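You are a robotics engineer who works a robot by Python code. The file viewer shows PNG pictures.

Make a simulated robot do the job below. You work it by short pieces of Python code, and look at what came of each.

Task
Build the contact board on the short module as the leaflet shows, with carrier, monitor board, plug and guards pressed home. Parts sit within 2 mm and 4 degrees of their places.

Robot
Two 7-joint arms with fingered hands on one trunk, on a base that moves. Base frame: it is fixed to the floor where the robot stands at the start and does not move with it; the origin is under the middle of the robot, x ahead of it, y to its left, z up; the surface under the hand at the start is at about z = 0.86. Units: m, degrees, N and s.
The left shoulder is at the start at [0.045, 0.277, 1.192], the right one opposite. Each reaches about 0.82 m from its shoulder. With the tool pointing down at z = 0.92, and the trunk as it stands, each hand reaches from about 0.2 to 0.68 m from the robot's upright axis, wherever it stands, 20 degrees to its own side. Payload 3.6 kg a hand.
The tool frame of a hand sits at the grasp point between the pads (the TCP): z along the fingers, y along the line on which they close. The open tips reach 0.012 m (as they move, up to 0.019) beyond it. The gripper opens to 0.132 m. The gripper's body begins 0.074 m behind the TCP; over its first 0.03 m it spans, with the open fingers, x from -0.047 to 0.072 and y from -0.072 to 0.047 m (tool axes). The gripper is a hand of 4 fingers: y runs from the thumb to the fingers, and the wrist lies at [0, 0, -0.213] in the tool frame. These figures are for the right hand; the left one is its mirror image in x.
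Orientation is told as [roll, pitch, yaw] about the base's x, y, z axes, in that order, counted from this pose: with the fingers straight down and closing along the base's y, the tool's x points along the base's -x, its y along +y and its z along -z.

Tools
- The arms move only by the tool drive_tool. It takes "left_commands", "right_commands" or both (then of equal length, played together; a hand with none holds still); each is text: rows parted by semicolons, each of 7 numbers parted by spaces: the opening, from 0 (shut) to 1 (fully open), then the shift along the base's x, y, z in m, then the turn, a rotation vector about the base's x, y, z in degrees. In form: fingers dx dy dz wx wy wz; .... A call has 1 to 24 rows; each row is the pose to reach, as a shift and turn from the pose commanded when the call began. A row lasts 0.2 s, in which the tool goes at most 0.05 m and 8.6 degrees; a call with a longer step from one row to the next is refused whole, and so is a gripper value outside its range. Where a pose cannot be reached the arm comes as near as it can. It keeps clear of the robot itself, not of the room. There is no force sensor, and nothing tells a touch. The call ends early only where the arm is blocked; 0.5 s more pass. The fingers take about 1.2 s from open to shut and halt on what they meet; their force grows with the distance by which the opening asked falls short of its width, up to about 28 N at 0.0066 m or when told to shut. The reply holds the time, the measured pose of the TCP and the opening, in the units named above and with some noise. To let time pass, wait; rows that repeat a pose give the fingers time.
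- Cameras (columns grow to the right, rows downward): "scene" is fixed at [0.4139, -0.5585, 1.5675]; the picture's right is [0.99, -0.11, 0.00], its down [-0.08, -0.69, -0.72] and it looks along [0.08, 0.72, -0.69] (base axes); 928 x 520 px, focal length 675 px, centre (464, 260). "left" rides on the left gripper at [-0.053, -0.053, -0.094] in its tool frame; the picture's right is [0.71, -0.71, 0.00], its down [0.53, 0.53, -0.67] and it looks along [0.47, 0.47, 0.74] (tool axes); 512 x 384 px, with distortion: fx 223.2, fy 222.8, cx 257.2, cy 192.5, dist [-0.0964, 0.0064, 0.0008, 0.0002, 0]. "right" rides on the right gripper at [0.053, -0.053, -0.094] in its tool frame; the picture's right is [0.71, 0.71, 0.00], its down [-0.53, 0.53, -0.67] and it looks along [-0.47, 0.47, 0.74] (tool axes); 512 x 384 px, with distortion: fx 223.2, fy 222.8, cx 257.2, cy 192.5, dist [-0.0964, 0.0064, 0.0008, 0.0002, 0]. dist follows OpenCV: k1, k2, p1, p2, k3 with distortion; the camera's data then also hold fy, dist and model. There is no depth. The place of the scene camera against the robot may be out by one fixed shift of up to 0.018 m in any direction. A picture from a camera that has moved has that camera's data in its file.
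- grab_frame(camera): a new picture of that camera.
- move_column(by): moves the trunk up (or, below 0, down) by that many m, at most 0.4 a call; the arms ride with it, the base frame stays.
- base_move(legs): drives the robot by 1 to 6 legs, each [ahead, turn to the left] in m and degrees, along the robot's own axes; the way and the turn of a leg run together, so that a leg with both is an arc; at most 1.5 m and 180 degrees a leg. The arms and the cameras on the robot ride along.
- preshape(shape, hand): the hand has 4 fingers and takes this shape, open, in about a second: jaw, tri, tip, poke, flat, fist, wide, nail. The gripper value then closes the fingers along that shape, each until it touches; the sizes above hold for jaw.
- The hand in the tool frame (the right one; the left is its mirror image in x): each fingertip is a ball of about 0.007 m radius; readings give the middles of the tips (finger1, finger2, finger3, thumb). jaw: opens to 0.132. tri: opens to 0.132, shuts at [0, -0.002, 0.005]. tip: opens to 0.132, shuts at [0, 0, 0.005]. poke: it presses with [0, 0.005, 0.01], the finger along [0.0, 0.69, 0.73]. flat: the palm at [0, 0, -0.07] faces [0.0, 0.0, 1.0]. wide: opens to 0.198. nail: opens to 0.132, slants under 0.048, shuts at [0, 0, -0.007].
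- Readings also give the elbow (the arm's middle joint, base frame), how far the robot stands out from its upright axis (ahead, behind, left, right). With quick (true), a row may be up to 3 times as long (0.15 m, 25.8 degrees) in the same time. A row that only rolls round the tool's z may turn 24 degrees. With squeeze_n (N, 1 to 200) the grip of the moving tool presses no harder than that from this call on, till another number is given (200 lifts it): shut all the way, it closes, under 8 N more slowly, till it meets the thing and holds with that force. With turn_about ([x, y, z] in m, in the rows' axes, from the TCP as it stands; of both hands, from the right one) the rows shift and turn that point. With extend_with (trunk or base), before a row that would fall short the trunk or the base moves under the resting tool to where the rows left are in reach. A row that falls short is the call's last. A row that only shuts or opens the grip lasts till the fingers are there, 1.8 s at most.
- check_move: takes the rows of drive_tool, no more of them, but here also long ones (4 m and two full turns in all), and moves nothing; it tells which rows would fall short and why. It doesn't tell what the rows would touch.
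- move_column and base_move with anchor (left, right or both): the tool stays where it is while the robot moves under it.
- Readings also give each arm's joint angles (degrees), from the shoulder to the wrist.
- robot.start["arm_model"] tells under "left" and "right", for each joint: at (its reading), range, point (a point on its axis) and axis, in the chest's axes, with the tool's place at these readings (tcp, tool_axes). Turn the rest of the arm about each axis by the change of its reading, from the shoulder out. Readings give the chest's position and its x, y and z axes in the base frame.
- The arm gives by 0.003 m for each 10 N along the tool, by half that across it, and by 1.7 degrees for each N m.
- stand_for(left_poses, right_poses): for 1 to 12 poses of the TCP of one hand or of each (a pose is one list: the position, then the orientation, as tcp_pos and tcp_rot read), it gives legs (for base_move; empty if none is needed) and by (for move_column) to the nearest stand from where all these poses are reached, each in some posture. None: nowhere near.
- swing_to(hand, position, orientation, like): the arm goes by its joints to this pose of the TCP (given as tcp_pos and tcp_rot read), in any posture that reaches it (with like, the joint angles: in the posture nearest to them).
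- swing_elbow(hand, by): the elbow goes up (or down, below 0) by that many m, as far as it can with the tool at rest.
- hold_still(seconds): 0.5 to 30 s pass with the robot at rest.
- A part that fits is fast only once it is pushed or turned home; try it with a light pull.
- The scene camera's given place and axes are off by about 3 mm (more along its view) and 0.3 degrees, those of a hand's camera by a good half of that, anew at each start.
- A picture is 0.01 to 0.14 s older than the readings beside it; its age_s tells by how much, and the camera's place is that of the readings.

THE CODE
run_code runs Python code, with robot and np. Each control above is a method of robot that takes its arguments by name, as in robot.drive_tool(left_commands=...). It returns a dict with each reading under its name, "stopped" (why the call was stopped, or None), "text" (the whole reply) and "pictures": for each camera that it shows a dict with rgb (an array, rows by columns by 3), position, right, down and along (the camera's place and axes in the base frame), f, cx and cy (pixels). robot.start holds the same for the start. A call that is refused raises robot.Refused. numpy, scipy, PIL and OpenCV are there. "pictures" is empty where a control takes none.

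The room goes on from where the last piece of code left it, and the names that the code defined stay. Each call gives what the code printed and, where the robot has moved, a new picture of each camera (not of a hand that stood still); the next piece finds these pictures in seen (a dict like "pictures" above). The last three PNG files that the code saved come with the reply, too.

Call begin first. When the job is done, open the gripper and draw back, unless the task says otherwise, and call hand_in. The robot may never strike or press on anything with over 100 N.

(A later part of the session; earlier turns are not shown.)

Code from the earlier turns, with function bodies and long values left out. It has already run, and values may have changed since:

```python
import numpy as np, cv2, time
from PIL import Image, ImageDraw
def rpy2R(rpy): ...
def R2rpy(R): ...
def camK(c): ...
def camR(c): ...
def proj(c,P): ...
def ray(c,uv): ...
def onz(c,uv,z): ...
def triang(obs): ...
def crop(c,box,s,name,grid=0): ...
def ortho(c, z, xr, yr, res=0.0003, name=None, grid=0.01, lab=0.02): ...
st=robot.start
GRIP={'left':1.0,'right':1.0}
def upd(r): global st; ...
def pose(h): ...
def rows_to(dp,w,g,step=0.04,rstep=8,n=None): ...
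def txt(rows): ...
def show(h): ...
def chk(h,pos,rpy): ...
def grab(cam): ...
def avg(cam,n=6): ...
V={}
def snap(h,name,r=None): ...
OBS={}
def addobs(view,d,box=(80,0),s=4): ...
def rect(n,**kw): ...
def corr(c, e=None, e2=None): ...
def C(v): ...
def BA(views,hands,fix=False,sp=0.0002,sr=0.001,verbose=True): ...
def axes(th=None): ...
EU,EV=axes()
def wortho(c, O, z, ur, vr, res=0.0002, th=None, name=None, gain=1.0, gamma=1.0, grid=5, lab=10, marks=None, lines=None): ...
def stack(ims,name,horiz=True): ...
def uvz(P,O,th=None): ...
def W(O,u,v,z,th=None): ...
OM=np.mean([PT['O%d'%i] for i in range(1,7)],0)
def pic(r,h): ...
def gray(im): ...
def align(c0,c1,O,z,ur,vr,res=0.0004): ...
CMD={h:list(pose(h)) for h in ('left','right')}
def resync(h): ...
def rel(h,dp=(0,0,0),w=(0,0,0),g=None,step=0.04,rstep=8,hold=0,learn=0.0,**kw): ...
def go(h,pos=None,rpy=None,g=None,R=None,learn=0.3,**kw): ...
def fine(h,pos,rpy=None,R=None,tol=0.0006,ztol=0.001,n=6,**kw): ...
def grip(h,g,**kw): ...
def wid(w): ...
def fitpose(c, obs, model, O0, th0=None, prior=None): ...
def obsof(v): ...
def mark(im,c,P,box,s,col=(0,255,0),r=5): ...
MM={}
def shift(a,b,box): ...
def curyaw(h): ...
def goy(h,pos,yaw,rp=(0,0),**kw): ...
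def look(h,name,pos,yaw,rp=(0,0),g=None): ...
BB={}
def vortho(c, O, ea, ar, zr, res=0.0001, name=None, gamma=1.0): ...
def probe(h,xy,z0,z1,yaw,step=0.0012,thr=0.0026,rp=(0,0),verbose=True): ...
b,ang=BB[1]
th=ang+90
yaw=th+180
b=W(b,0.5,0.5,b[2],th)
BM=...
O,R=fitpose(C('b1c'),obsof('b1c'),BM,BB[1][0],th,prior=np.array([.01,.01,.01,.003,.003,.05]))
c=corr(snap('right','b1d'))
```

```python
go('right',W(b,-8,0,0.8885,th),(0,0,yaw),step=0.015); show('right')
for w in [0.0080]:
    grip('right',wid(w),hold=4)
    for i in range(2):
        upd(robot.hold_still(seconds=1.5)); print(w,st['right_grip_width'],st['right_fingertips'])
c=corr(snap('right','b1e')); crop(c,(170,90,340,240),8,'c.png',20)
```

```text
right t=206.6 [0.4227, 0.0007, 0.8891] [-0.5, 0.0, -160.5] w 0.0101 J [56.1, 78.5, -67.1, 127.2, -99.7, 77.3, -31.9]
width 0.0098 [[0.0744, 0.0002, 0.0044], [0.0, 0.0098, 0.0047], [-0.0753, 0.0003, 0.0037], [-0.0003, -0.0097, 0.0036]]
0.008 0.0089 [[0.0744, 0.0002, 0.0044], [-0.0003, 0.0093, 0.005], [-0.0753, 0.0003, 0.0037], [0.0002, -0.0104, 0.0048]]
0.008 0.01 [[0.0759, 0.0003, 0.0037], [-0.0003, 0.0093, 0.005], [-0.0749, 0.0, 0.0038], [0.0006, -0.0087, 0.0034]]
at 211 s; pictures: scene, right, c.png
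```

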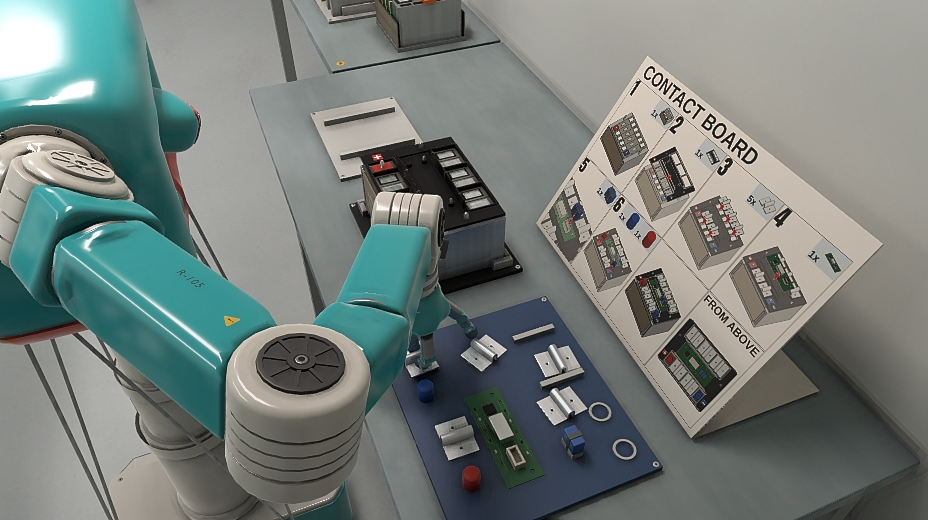

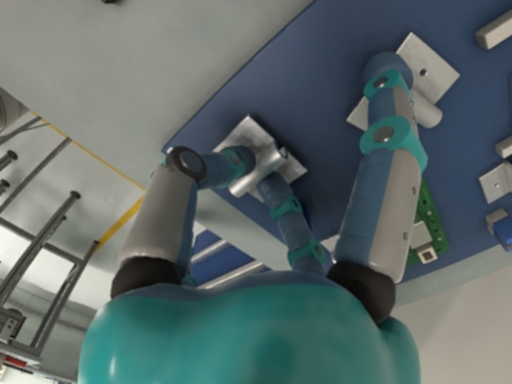

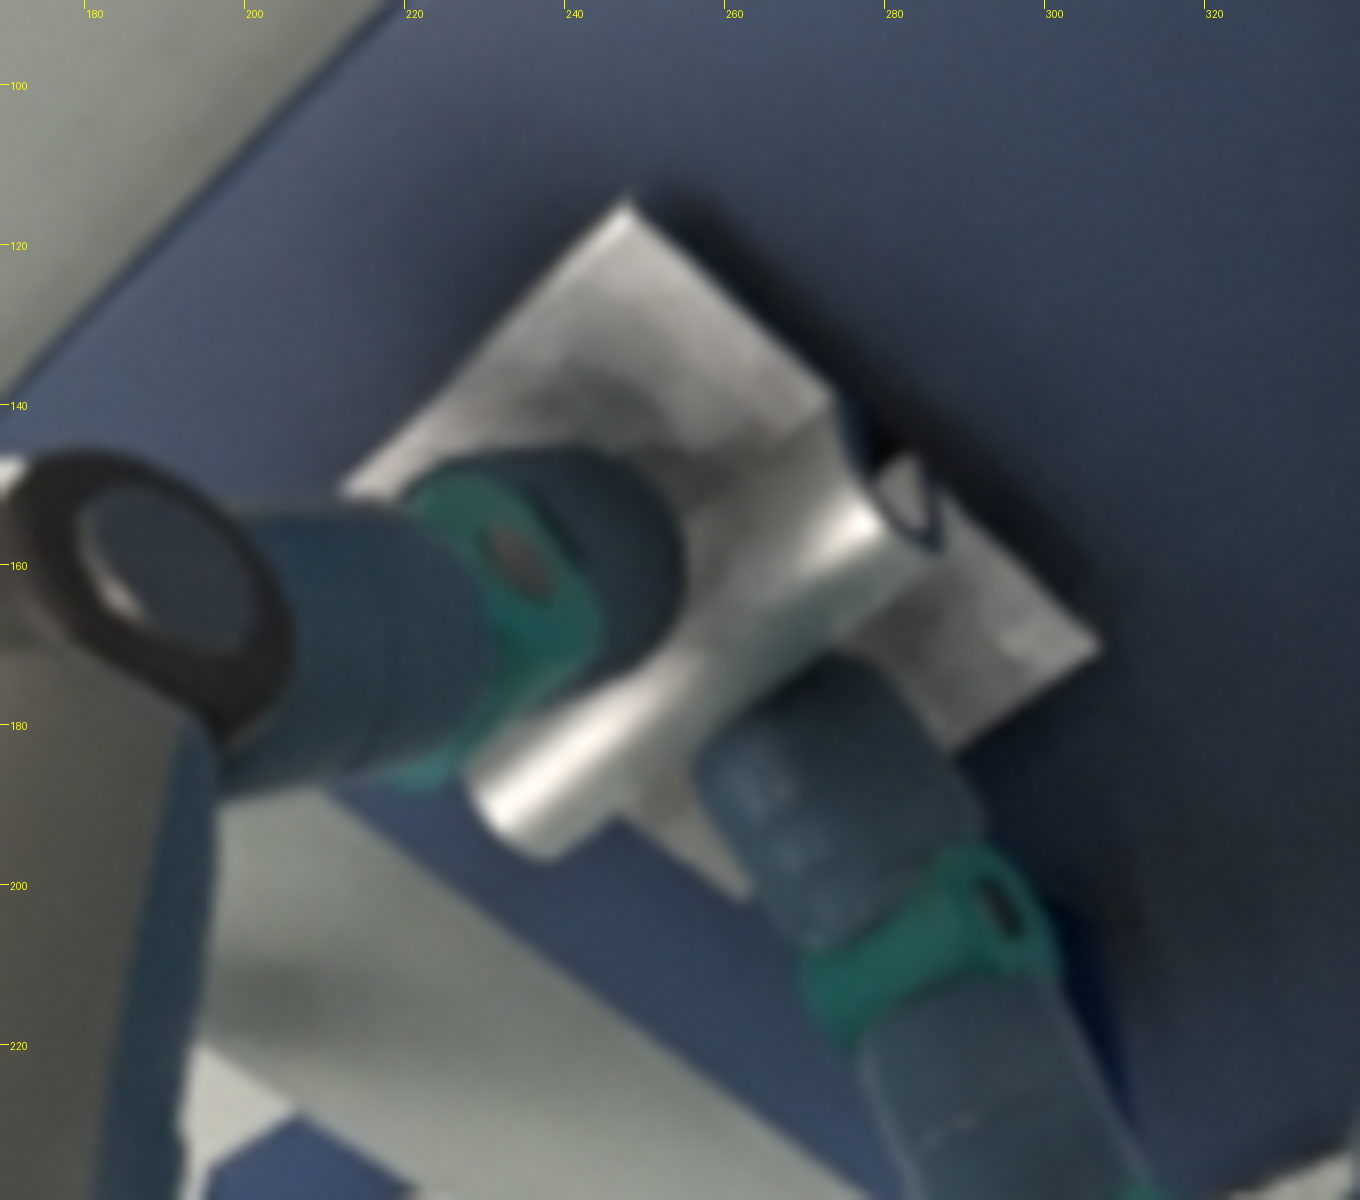

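```python
rel('right',(0,0,0.012),step=0.006)
for shape in ['tri','jaw']:
    r=upd(robot.preshape(shape=shape,hand='left')); GRIP['left']=1.0; print(shape,r['left_grip_width'],r['left_fingertips'])
    for g in [0.5,0.25,0.15,0.08,0.0]:
        r=rel('left',g=g,hold=4); print(g,r['left_grip_width'],r['left_fingertips'])
        if g==0.15: snap('left',shape+'15')
    r=upd(robot.hold_still(seconds=1.5)); print('wait',r['left_grip_width'],r['left_fingertips'])
stack([Image.fromarray(V['tri15']['rgb']),Image.fromarray(V['jaw15']['rgb'])],'a.png')
print(st['right_grip_width'],st['right_fingertips'])
```

```text
tri 0.1312 [[-0.0743, 0.0012, 0.0041], [0.0001, 0.0734, 0.0051], [0.074, -0.0001, 0.0054], [-0.0004, -0.0718, 0.0052]]
0.5 0.0665 [[-0.0394, -0.0003, 0.0055], [0.0, 0.0387, 0.0046], [0.0399, -0.0003, 0.0046], [0.0006, -0.04, 0.0054]]
0.25 0.0334 [[-0.0229, 0.0003, 0.0057], [-0.0006, 0.0231, 0.0054], [0.0228, 0.0002, 0.0039], [-0.0004, -0.0229, 0.0053]]
0.15 0.0189 [[-0.017, -0.0002, 0.0055], [-0.0012, 0.0158, 0.0048], [0.0159, -0.0003, 0.0049], [0.0004, -0.0157, 0.0047]]
0.08 0.01 [[-0.0118, 0.0, 0.005], [-0.0002, 0.0116, 0.0059], [0.0123, 0.0006, 0.0048], [0.0005, -0.0119, 0.0044]]
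0.0 0.0 [[-0.0066, -0.0007, 0.006], [0.0003, 0.0061, 0.006], [0.0062, 0.0001, 0.0053], [0.0002, -0.0053, 0.0056]]
wait 0.0 [[-0.0066, -0.0007, 0.006], [0.0003, 0.0061, 0.006], [0.0062, 0.0001, 0.0053], [0.0002, -0.0053, 0.0056]]
jaw 0.1263 [[-0.0686, 0.0005, 0.0066], [0.0007, 0.0682, 0.0074], [0.0671, -0.0002, 0.0072], [0.0005, -0.0693, 0.0072]]
0.5 0.066 [[-0.0407, 0.0003, 0.0048], [0.0001, 0.0394, 0.0053], [0.0392, 0.0003, 0.0044], [-0.0007, -0.0403, 0.0054]]
0.25 0.0333 [[-0.024, 0.0, 0.0056], [-0.0004, 0.0233, 0.0048], [0.0223, 0.0001, 0.0044], [0.0003, -0.0232, 0.0053]]
0.15 0.0201 [[-0.0166, -0.0003, 0.0046], [0.0004, 0.0161, 0.0052], [0.0163, -0.0004, 0.0057], [-0.0002, -0.0173, 0.0048]]
0.08 0.0107 [[-0.0117, -0.0001, 0.0043], [-0.0001, 0.0127, 0.0056], [0.0114, -0.0003, 0.0054], [0.0006, -0.0127, 0.0055]]
0.0 0.0 [[-0.0065, 0.0006, 0.0055], [-0.0004, 0.0054, 0.0066], [0.0066, -0.0002, 0.0055], [-0.0003, -0.0051, 0.006]]
wait 0.0 [[-0.0065, 0.0006, 0.0055], [-0.0004, 0.0054, 0.0066], [0.0066, -0.0002, 0.0055], [-0.0003, -0.0051, 0.006]]
0.0071 [[0.0942, -0.0005, -0.0083], [0.0002, 0.0113, 0.0066], [-0.093, 0.0003, -0.0064], [0.0006, -0.0113, 0.0048]]
at 237 s; pictures: scene, right, left, a.png
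```

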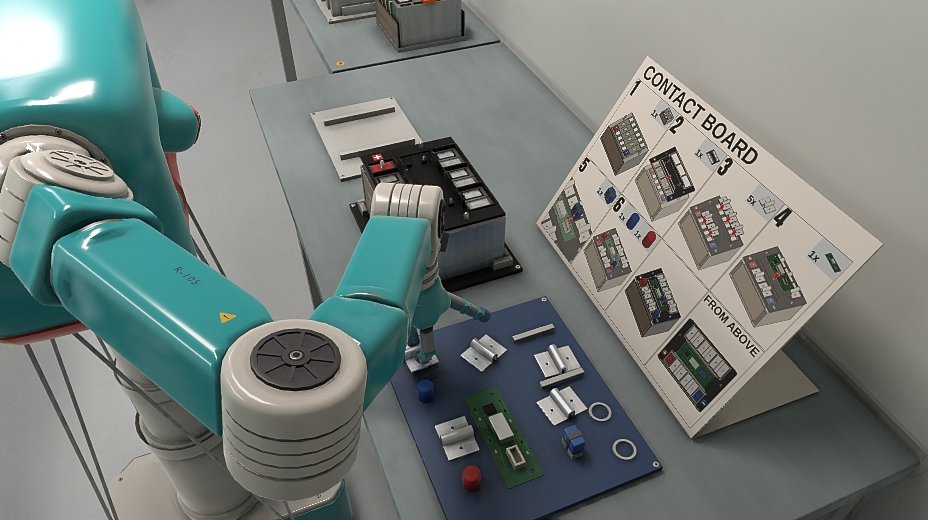

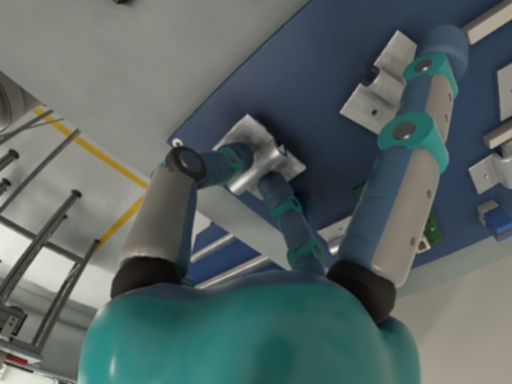

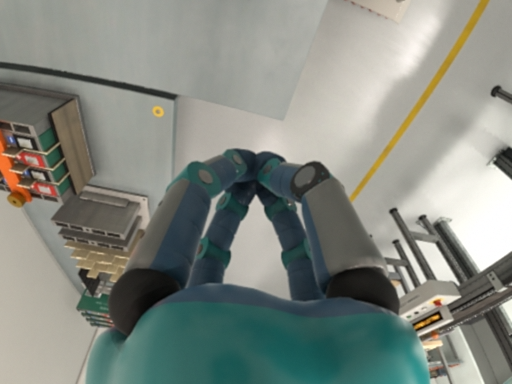

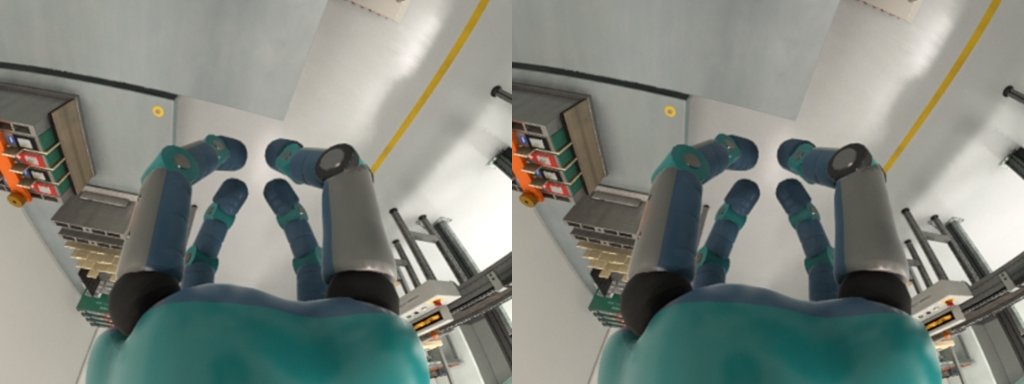

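```python
for i in range(3):
    upd(robot.hold_still(seconds=1.0)); print(st['right_grip_width'],st['right_fingertips'])
show('right')
c=corr(snap('right','b1f')); crop(c,(170,90,340,240),8,'c.png',20)
crop(grab('scene'),(380,280,520,420),8,'a.png',20)
```

```text
0.0071 [[0.0942, -0.0005, -0.0083], [0.0002, 0.0113, 0.0066], [-0.093, 0.0003, -0.0064], [0.0006, -0.0113, 0.0048]]
0.0071 [[0.0942, -0.0005, -0.0083], [0.0002, 0.0113, 0.0066], [-0.093, 0.0003, -0.0064], [0.0006, -0.0113, 0.0048]]
0.0071 [[0.0942, -0.0005, -0.0083], [0.0002, 0.0113, 0.0066], [-0.093, 0.0003, -0.0064], [0.0006, -0.0113, 0.0048]]
right t=240.2 [0.4239, -0.0006, 0.9] [-0.5, 0.0, -160.6] w 0.0071 J [57.2, 79.3, -66.1, 127.7, -97.9, 78.4, -32.0]
at 240 s; pictures: scene, c.png, a.png
```

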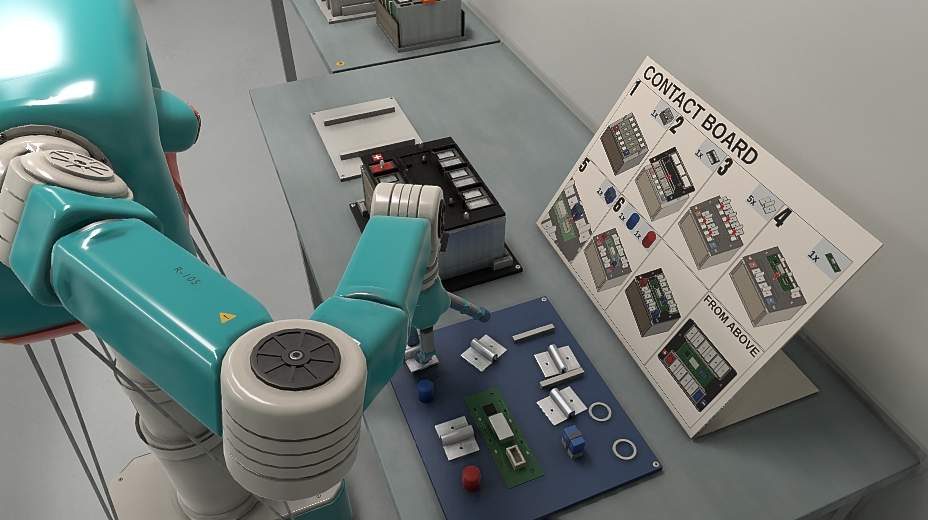

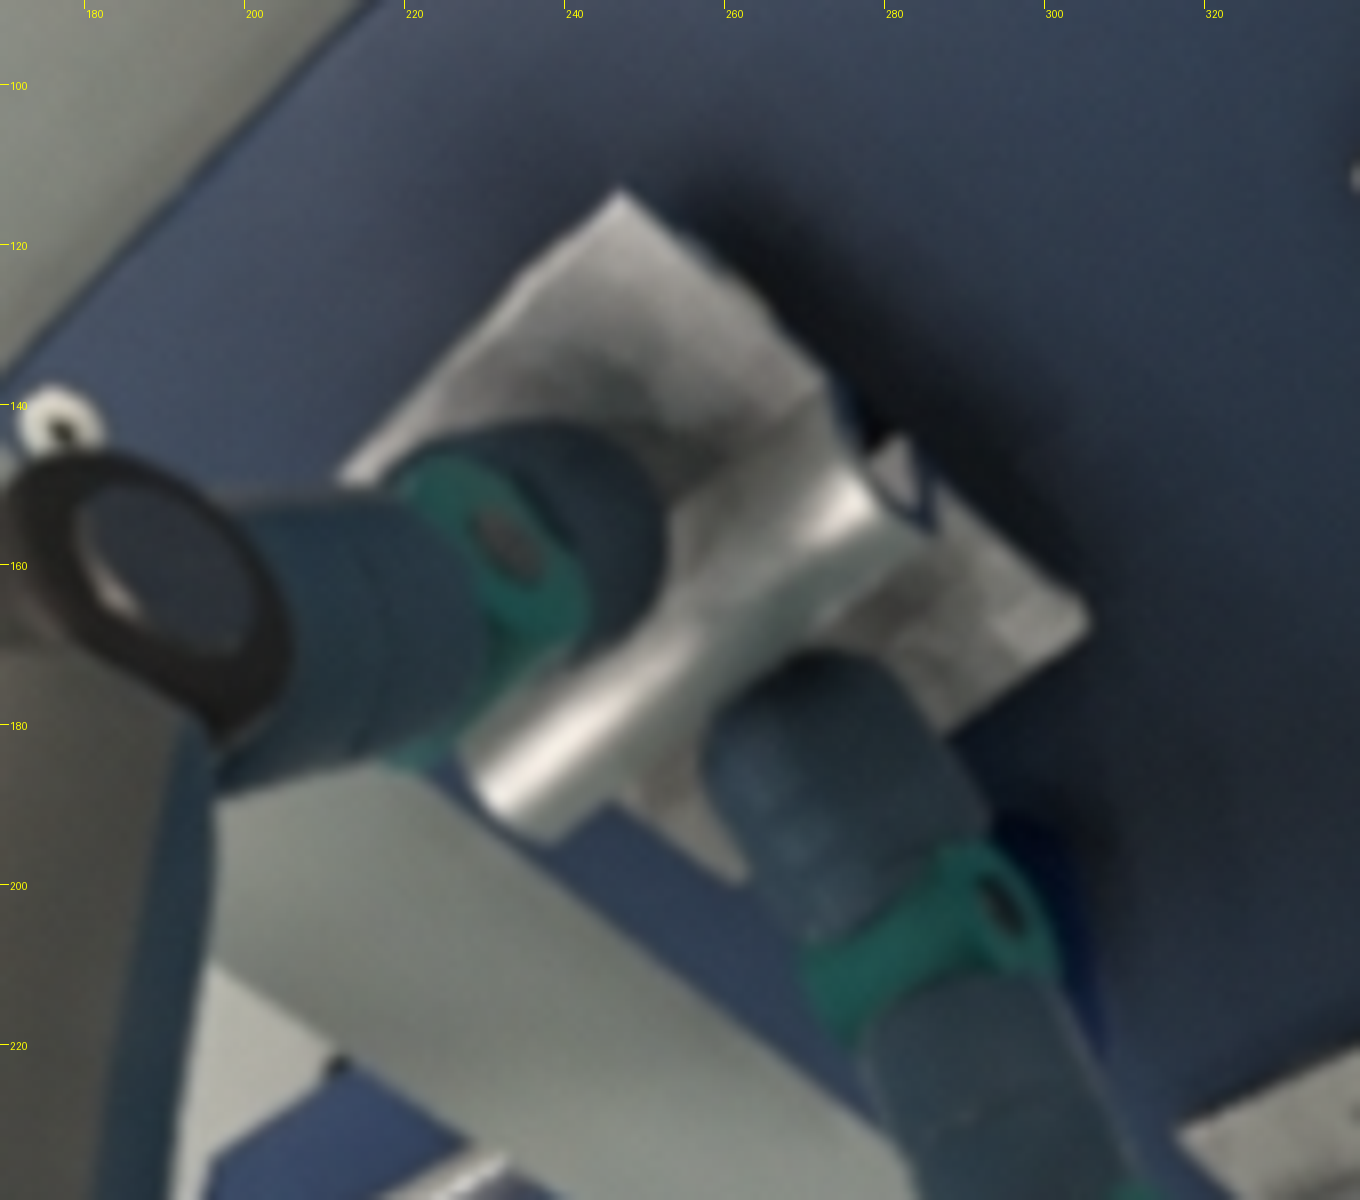

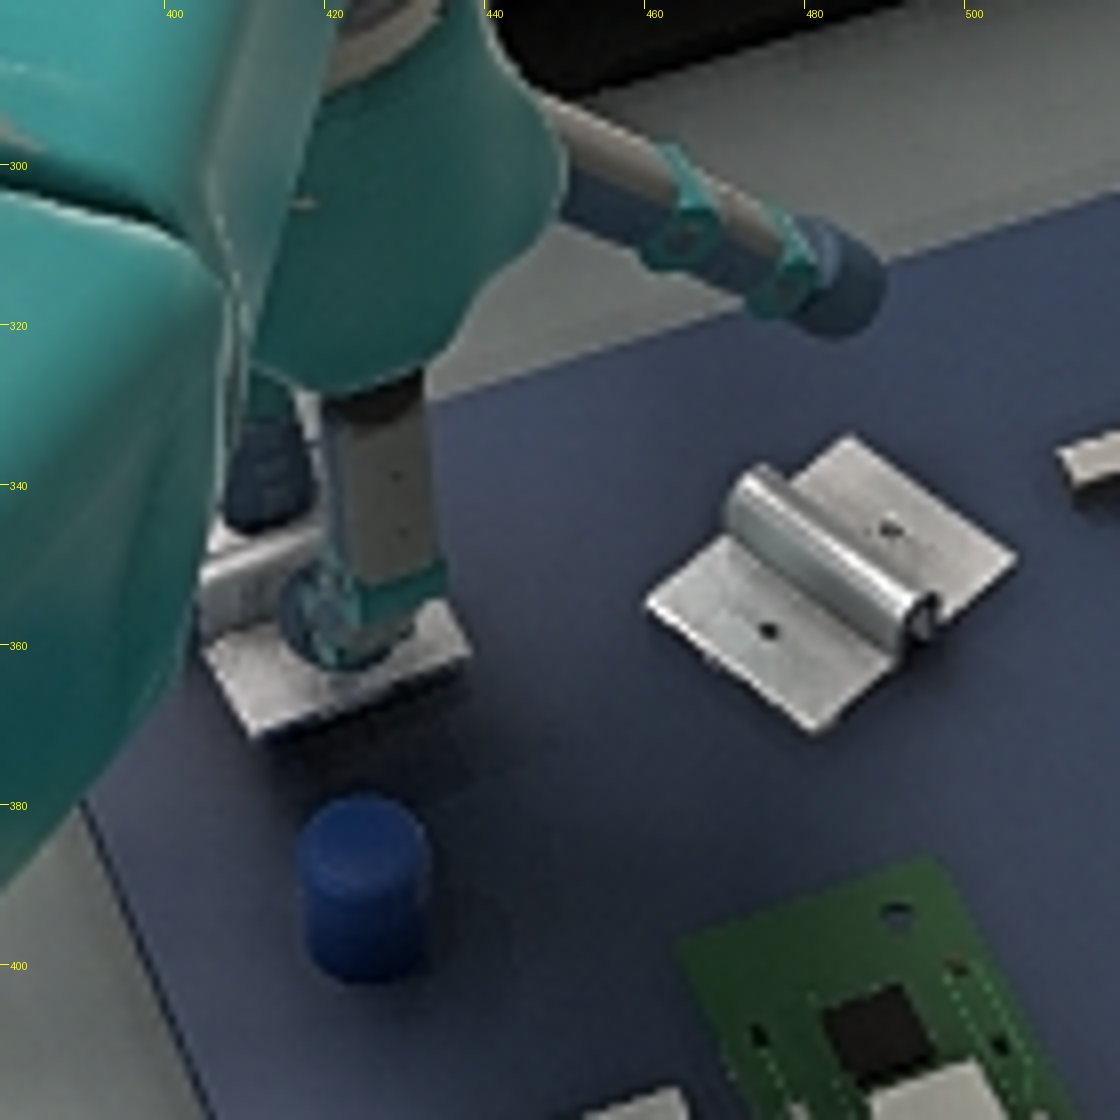

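```python
for d in [(0,0,0.02),(0,0,-0.025),(0.015,0.005,0),(-0.015,-0.005,0),(0,0,0.005)]:
    rel('right',d); print(st['right_grip_width'],st['right_fingertips'])
c=corr(snap('right','b1g'))
print(shift(V['b1f'],V['b1g'],(225,105,310,200)))
crop(c,(170,90,340,240),8,'c.png',20)
```

```text
0.0071 [[0.0942, -0.0005, -0.0083], [0.0002, 0.0113, 0.0066], [-0.093, 0.0003, -0.0064], [0.0006, -0.0113, 0.0048]]
0.0071 [[0.0942, -0.0005, -0.0083], [0.0002, 0.0113, 0.0066], [-0.093, 0.0003, -0.0064], [0.0006, -0.0113, 0.0048]]
0.0071 [[0.0942, -0.0005, -0.0083], [0.0002, 0.0113, 0.0066], [-0.093, 0.0003, -0.0064], [0.0006, -0.0113, 0.0048]]
0.0071 [[0.0942, -0.0005, -0.0083], [0.0002, 0.0113, 0.0066], [-0.093, 0.0003, -0.0064], [0.0006, -0.0113, 0.0048]]
0.0071 [[0.0942, -0.0005, -0.0083], [0.0002, 0.0113, 0.0066], [-0.093, 0.0003, -0.0064], [0.0006, -0.0113, 0.0048]]
(array([ 0.05, -0.09], dtype=float32), 0.998)
at 243 s; pictures: scene, c.png
```

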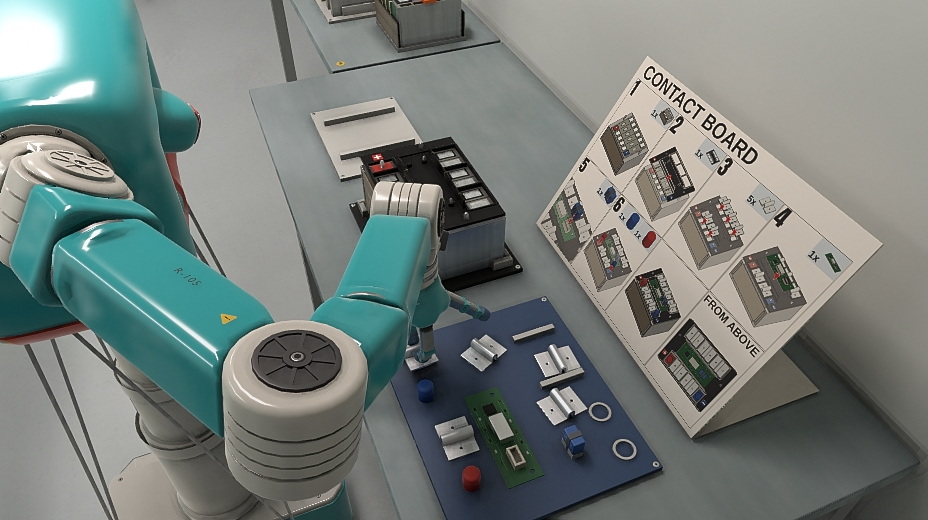

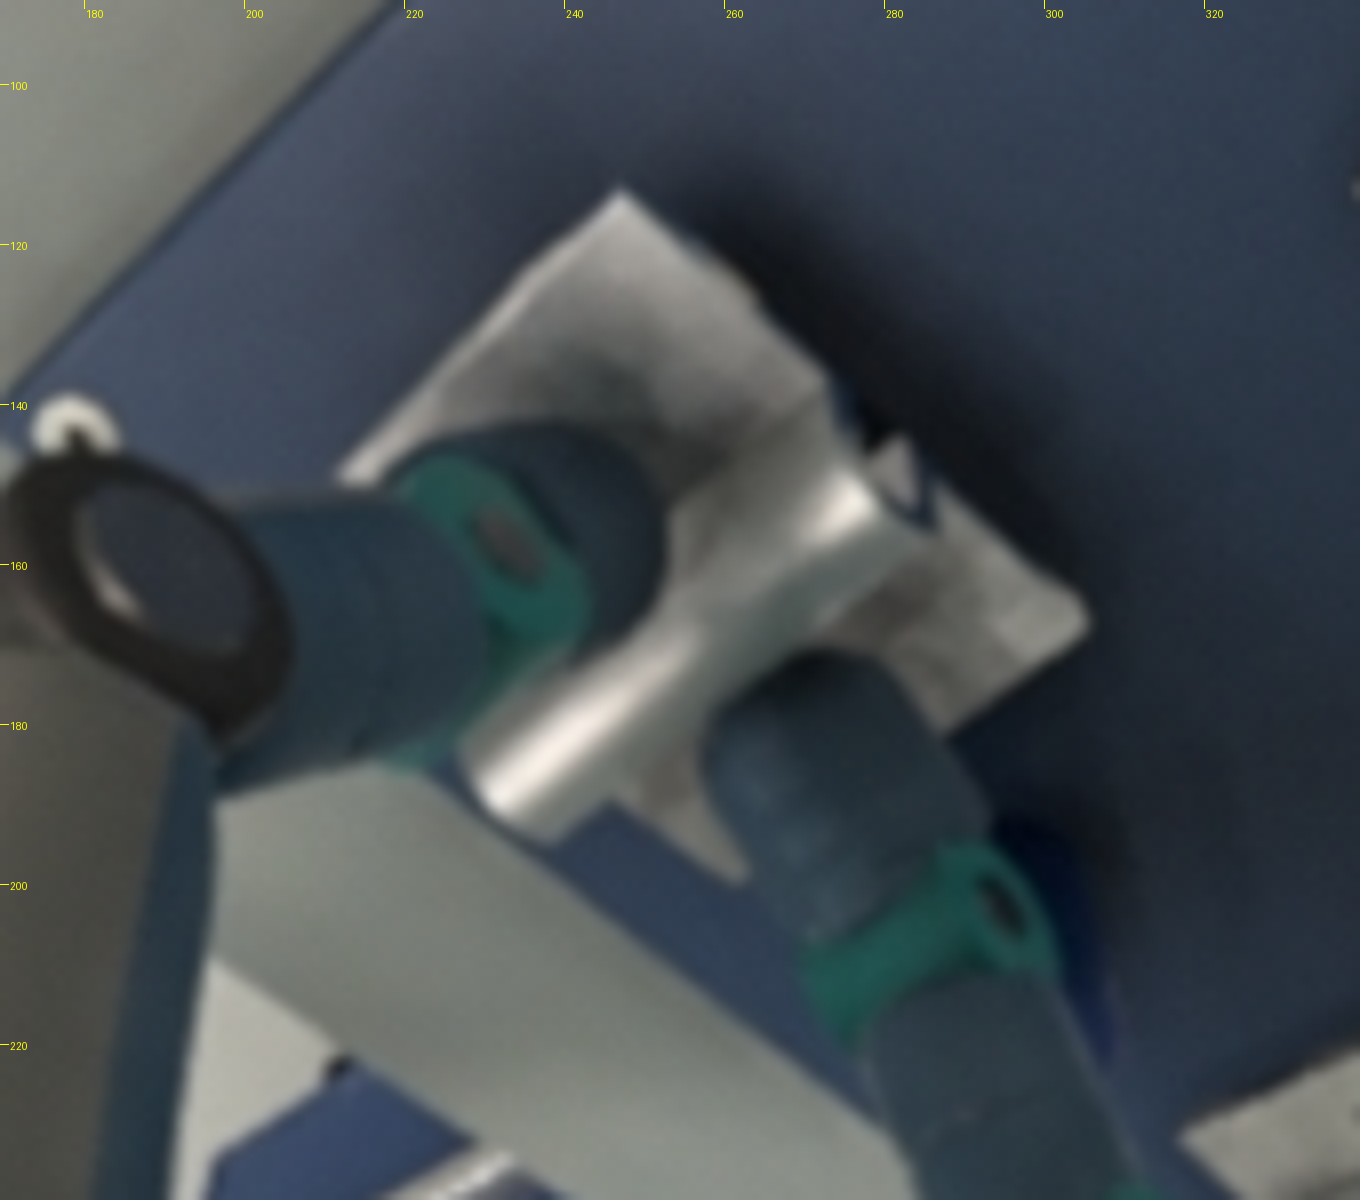

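```python
p=CMD['right'][0].copy(); p[2]=1.035
go('right',p,(0,0,195.9),step=0.025)
chk('right',W(OM,50.5,53.4,1.035),(0,0,195.9))
go('right',W(OM,50.5,53.4,1.035),(0,0,195.9),step=0.025); upd(robot.hold_still(seconds=0.6)); show('right'); print(st['right_fingertips'])
c=corr(snap('right','p1a')); im=crop(c,(110,0,410,280),4.5,'c.png',20)
def MP(keys,O=None,model=None,th=None):
    O=OM if O is None else O; model=MM if model is None else model
    return np.array([W(O,model[k][0],model[k][1],O[2]+model[k][2]/1e3,th) for k in keys])
BK=[a+b for a in ['F1','F3','F5','N2','N4'] for b in ['fl','fr','nl','nr']]+['dowL','dowR','studB','studR']
mark(im,c,MP(BK),(110,0),4.5); im.save('c.png')
```

```text
every row is in reach
right fingertips at the last pose, as now bent (base frame): [[0.587, 0.34, 1.042], [0.5, 0.304, 1.028], [0.407, 0.289, 1.04], [0.494, 0.325, 1.029]]
right t=248.7 [0.4974, 0.3136, 1.0349] [0.0, -0.1, -164.2] w 0.0071 J [94.0, 25.7, -67.7, 71.4, -87.2, 97.0, -25.1]
[[0.0942, -0.0005, -0.0083], [0.0002, 0.0113, 0.0066], [-0.093, 0.0003, -0.0064], [0.0006, -0.0113, 0.0048]]
at 249 s; pictures: scene, right, c.png
```

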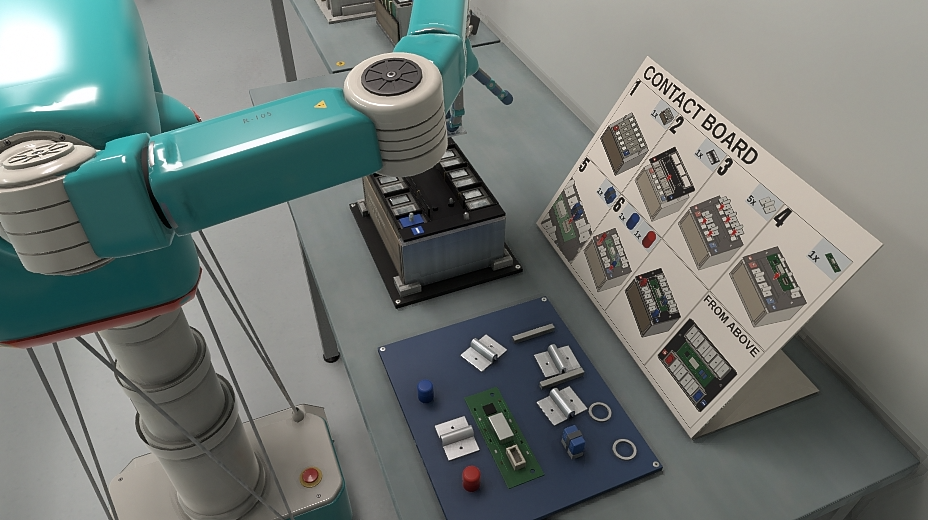

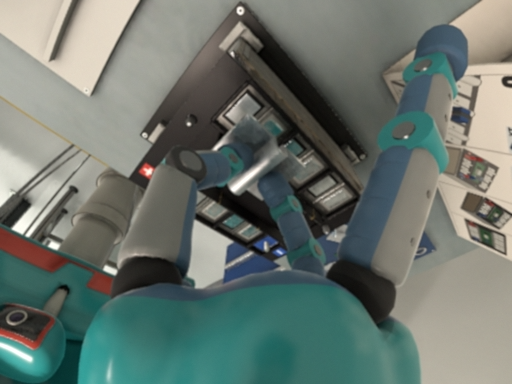

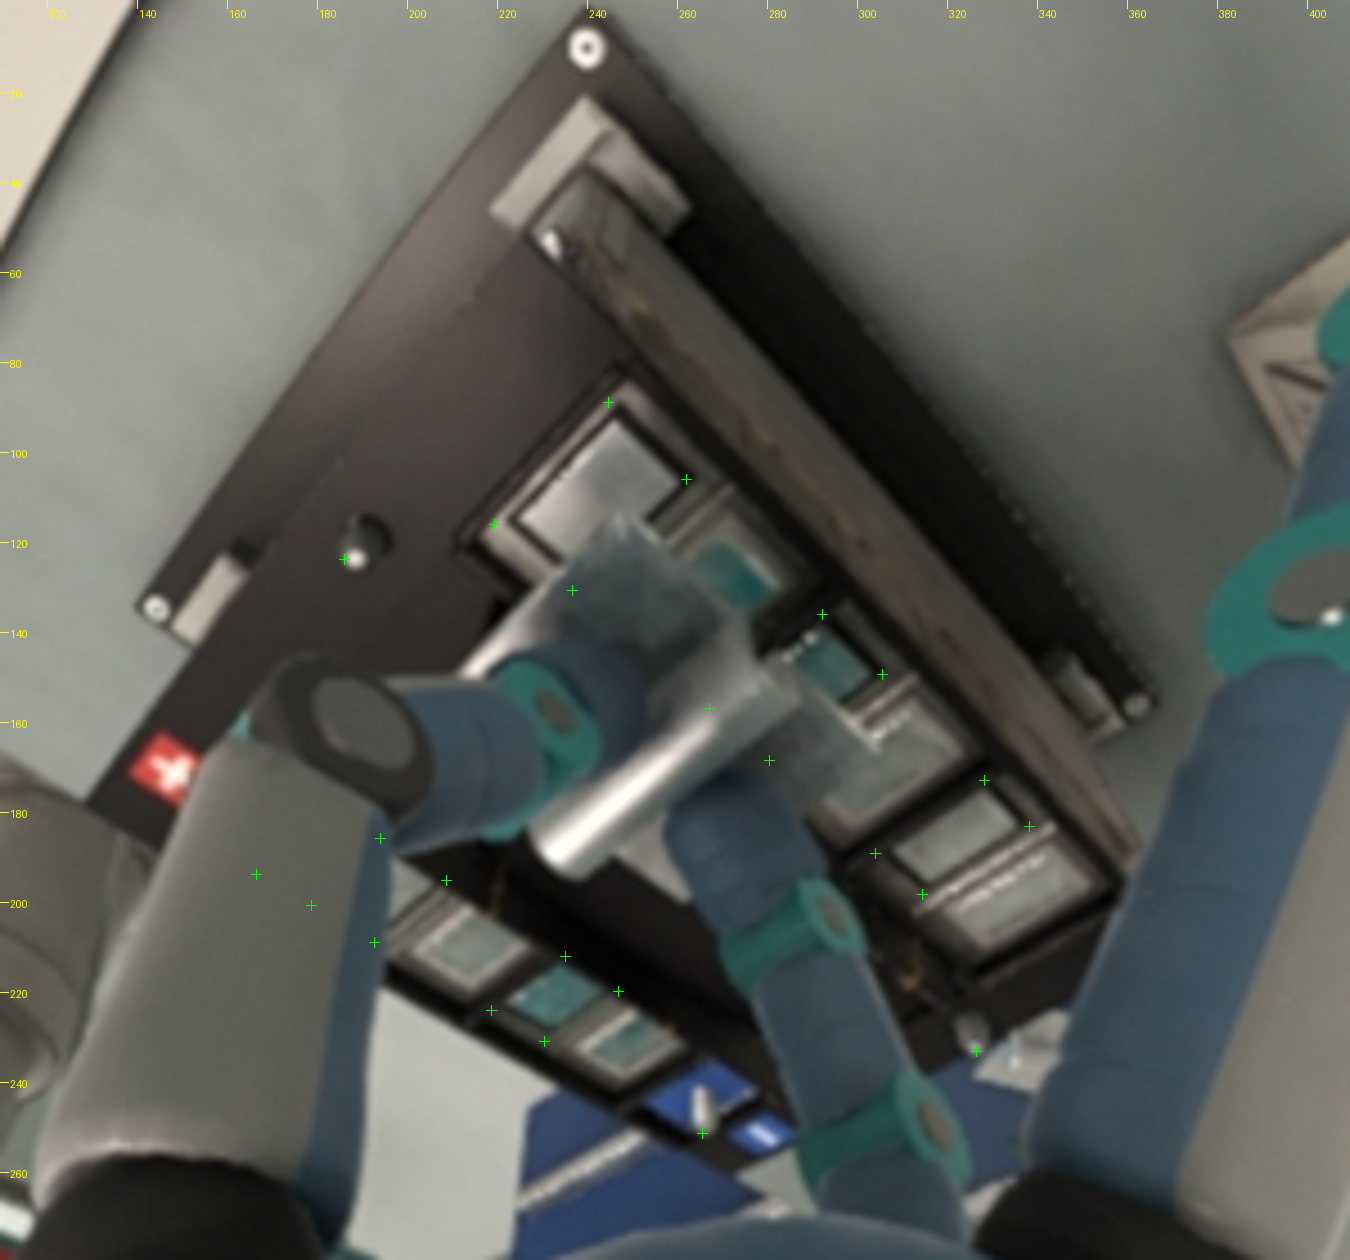

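```python
MM['plus']=(-50.5,92.5,4.5); MM['minus']=(-50.5,-92.5,4.5)
def inhand(view,model,O0,th0,prior):
    O,R=fitpose(C(view),obsof(view),model,O0,th0,prior=prior)
    c=C(view); Rc=camR(c)
    return Rc@(O-c['position']),Rc@R     # pose in camera axes
def held(c,IH):
    Rc=camR(c); return c['position']+Rc.T@IH[0],Rc.T@IH[1]
addobs('b1g',dict(FL=(620,187),FR=(1094,622),NR=(741,887),NL=(331,481)),box=(170,90),s=8)
IH=inhand('b1g',BM,V['b1g']['tp']-np.array([0,0,0.017]),19.4,np.array([.005,.005,.002,.02,.02,.05]))
addobs('p1a',dict(F1fl=(615,404),F1fr=(688,476),F1nl=(506,521),dowL=(355,559),plus=(173,773),minus=(764,1134),studB=(706,1126)),box=(110,0),s=4.5)
OMr,Rm=fitpose(C('p1a'),obsof('p1a'),MM,OM,prior=np.array([.004,.004,.003,.003,.003,.01]))
def yawof(R): return np.degrees(np.arctan2(R[1,0],R[0,0]))
THr=yawof(Rm); print(OMr,THr)
Ob,Rb=held(C('p1a'),IH); print(uvz(Ob,OMr,THr),yawof(Rb),Ob-V['p1a']['tp'])
```

```text
shift uvz mm [  1.02  -3.17 -10.4 ] rot deg [-8.64 -3.61  1.52] rms px 1.67
shift uvz mm [-0.   -1.3  -2.51] rot deg [-0.03  0.15  0.05] rms px 0.46
[0.4619 0.2465 0.9582] 15.949765145313895
[  49.7145   49.686  1008.2631] 17.622975876073646 [-0.0014 -0.0056 -0.0266]
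at 249 s; pictures: none, as the robot has not moved
```

```python
del OBS[('b1g','NL')]
IH=inhand('b1g',BM,V['b1g']['tp']-np.array([0,0,0.017]),19.4,np.array([.005,.005,.002,.02,.02,.05]))
Ob,Rb=held(C('p1a'),IH); print(uvz(Ob,OMr,THr),yawof(Rb),Ob-V['p1a']['tp'])
off=Ob-V['p1a']['tp']; yaw=R2rpy(V['p1a']['tR'])[2]%360+(THr-yawof(Rb)); print(yaw)
tgt=W(OMr,50.5,53.4,0.993,THr)-np.array([off[0],off[1],0])
go('right',tgt+np.array([0,0,0.008]),(0,0,yaw),step=0.012)
fine('right',tgt,(0,0,yaw),n=4); upd(robot.hold_still(seconds=0.5)); show('right'); print(st['right_fingertips'])
c=corr(snap('right','p1b')); im=crop(c,(150,50,390,260),6,'c.png',20)
mark(im,c,MP(BK,OMr,th=THr),(150,50),6)
Ob,Rb=held(c,IH); mark(im,c,[Ob+Rb@np.array(BM[k])/1e3 for k in ['FL','FR','NR','NL']],(150,50),6,col=(255,0,0)); im.save('c.png')
```

```text
shift uvz mm [ 2.83 -0.49 -2.46] rot deg [0.54 0.54 0.84] rms px 0.10
[  51.5369   52.4114 1016.1843] 16.653746688771363 [-0.0004 -0.0025 -0.0187]
195.09601845654257
fine 1 err mm [ 0.2 -0.2 -0.1]
right t=250.8 [0.4962, 0.3141, 0.9927] [-0.1, -0.1, -165.2] w 0.0071 J [90.4, 24.7, -69.8, 72.2, -89.7, 93.3, -23.7]
[[0.0942, -0.0005, -0.0083], [0.0002, 0.0113, 0.0066], [-0.093, 0.0003, -0.0064], [0.0006, -0.0113, 0.0048]]
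at 251 s; pictures: scene, right, c.png
```

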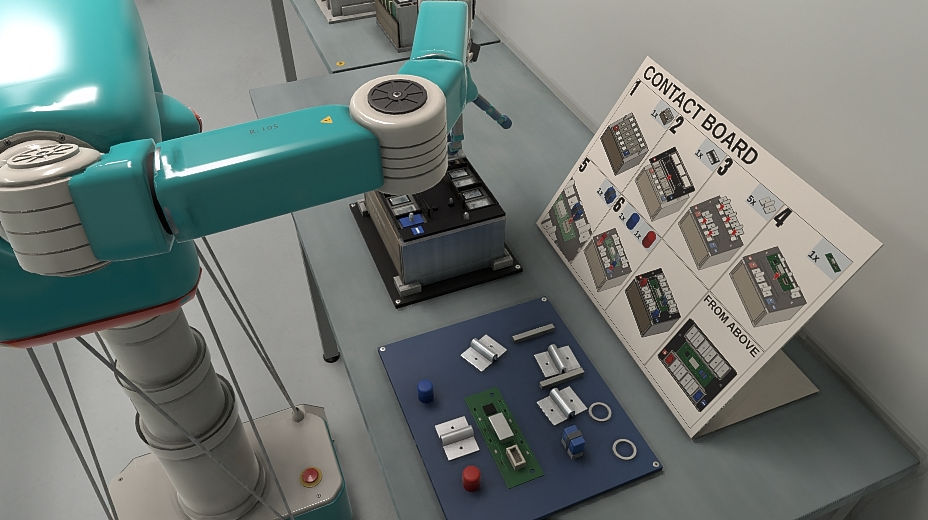

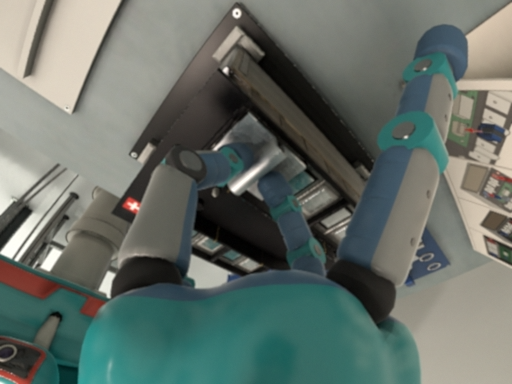

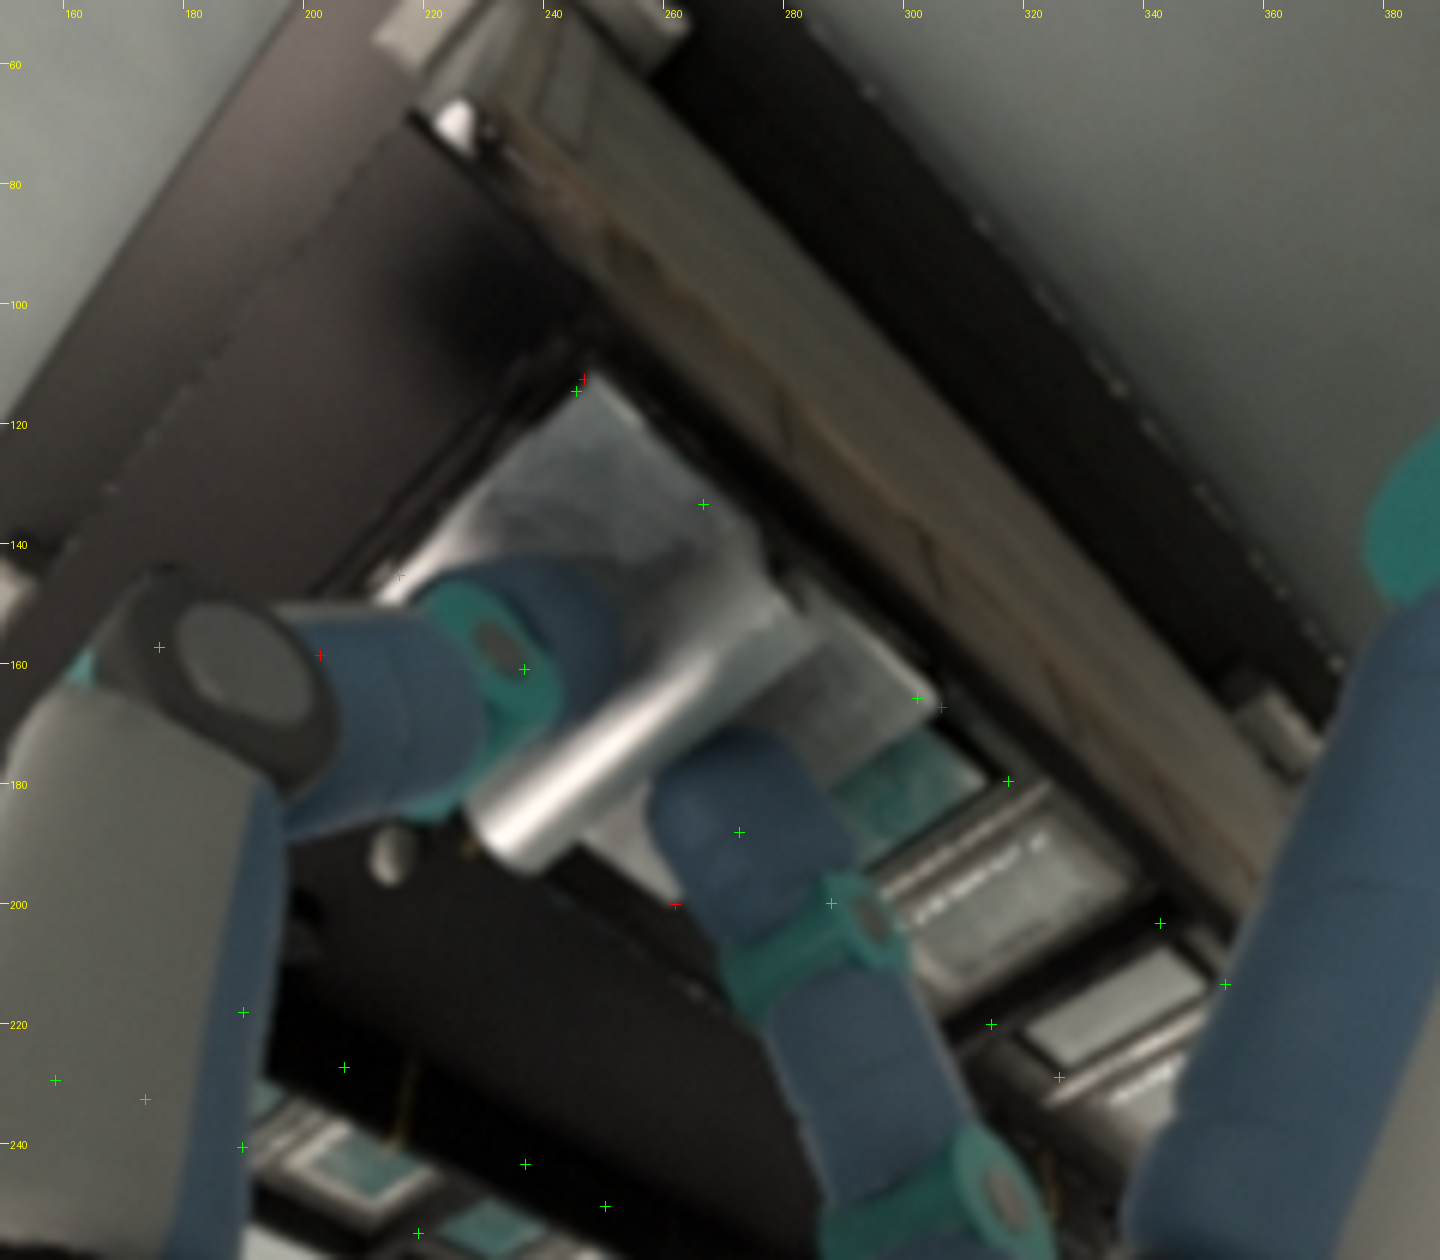

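```python
def probe(h,xy,z0,z1,yaw,step=0.0012,thr=0.0026,rp=(0,0),verbose=True,gain=0.4):
    z=z0; log=[]; xy=np.array(xy[:2],float); cor=np.zeros(2)
    while z>z1-1e-9:
        r=go(h,np.array([*(xy+cor),z]),(rp[0],rp[1],yaw),learn=0); p=pose(h)[0]; e=p[:2]-xy
        log.append('%.1f:%.1f(%.1f,%.1f)'%(z*1e3,p[2]*1e3,e@EU[:2]*1e3,e@EV[:2]*1e3))
        if r.get('stopped') or p[2]-z>thr: break
        cor=np.clip(cor-gain*e,-0.0012,0.0012)
        z-=step
    if verbose: print(' '.join(log))
    return p[2]
zc=probe('right',tgt,0.991,0.976,yaw); show('right'); print(st['right_grip_width'],st['right_fingertips'])
c=corr(snap('right','p1c')); im=crop(c,(150,50,390,260),6,'c.png',20)
Ob,Rb=held(c,IH); mark(im,c,[Ob+Rb@np.array(BM[k])/1e3 for k in ['FL','FR','NR','NL']],(150,50),6,col=(255,0,0)); im.save('c.png')
```

```text
991.0:990.6(-1.0,-0.6) 989.8:989.0(0.5,0.1) 988.6:989.0(0.4,0.5) 987.4:987.5(-0.2,-0.3) 986.2:986.9(-1.2,-0.5) 985.0:984.6(0.1,-1.0) 983.8:984.5(-0.1,-0.9) 982.6:984.2(-0.2,-0.5) 981.4:984.8(1.2,0.9)
right t=255.1 [0.497, 0.3155, 0.9848] [-0.1, 0.0, -165.2] w 0.0083 J [89.7, 24.4, -70.3, 72.1, -90.3, 92.5, -23.8]
0.0083 [[0.0942, -0.0005, -0.0083], [-0.0004, 0.0121, 0.0059], [-0.093, 0.0003, -0.0064], [-0.0005, -0.01, 0.0057]]
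at 255 s; pictures: scene, right, c.png
```

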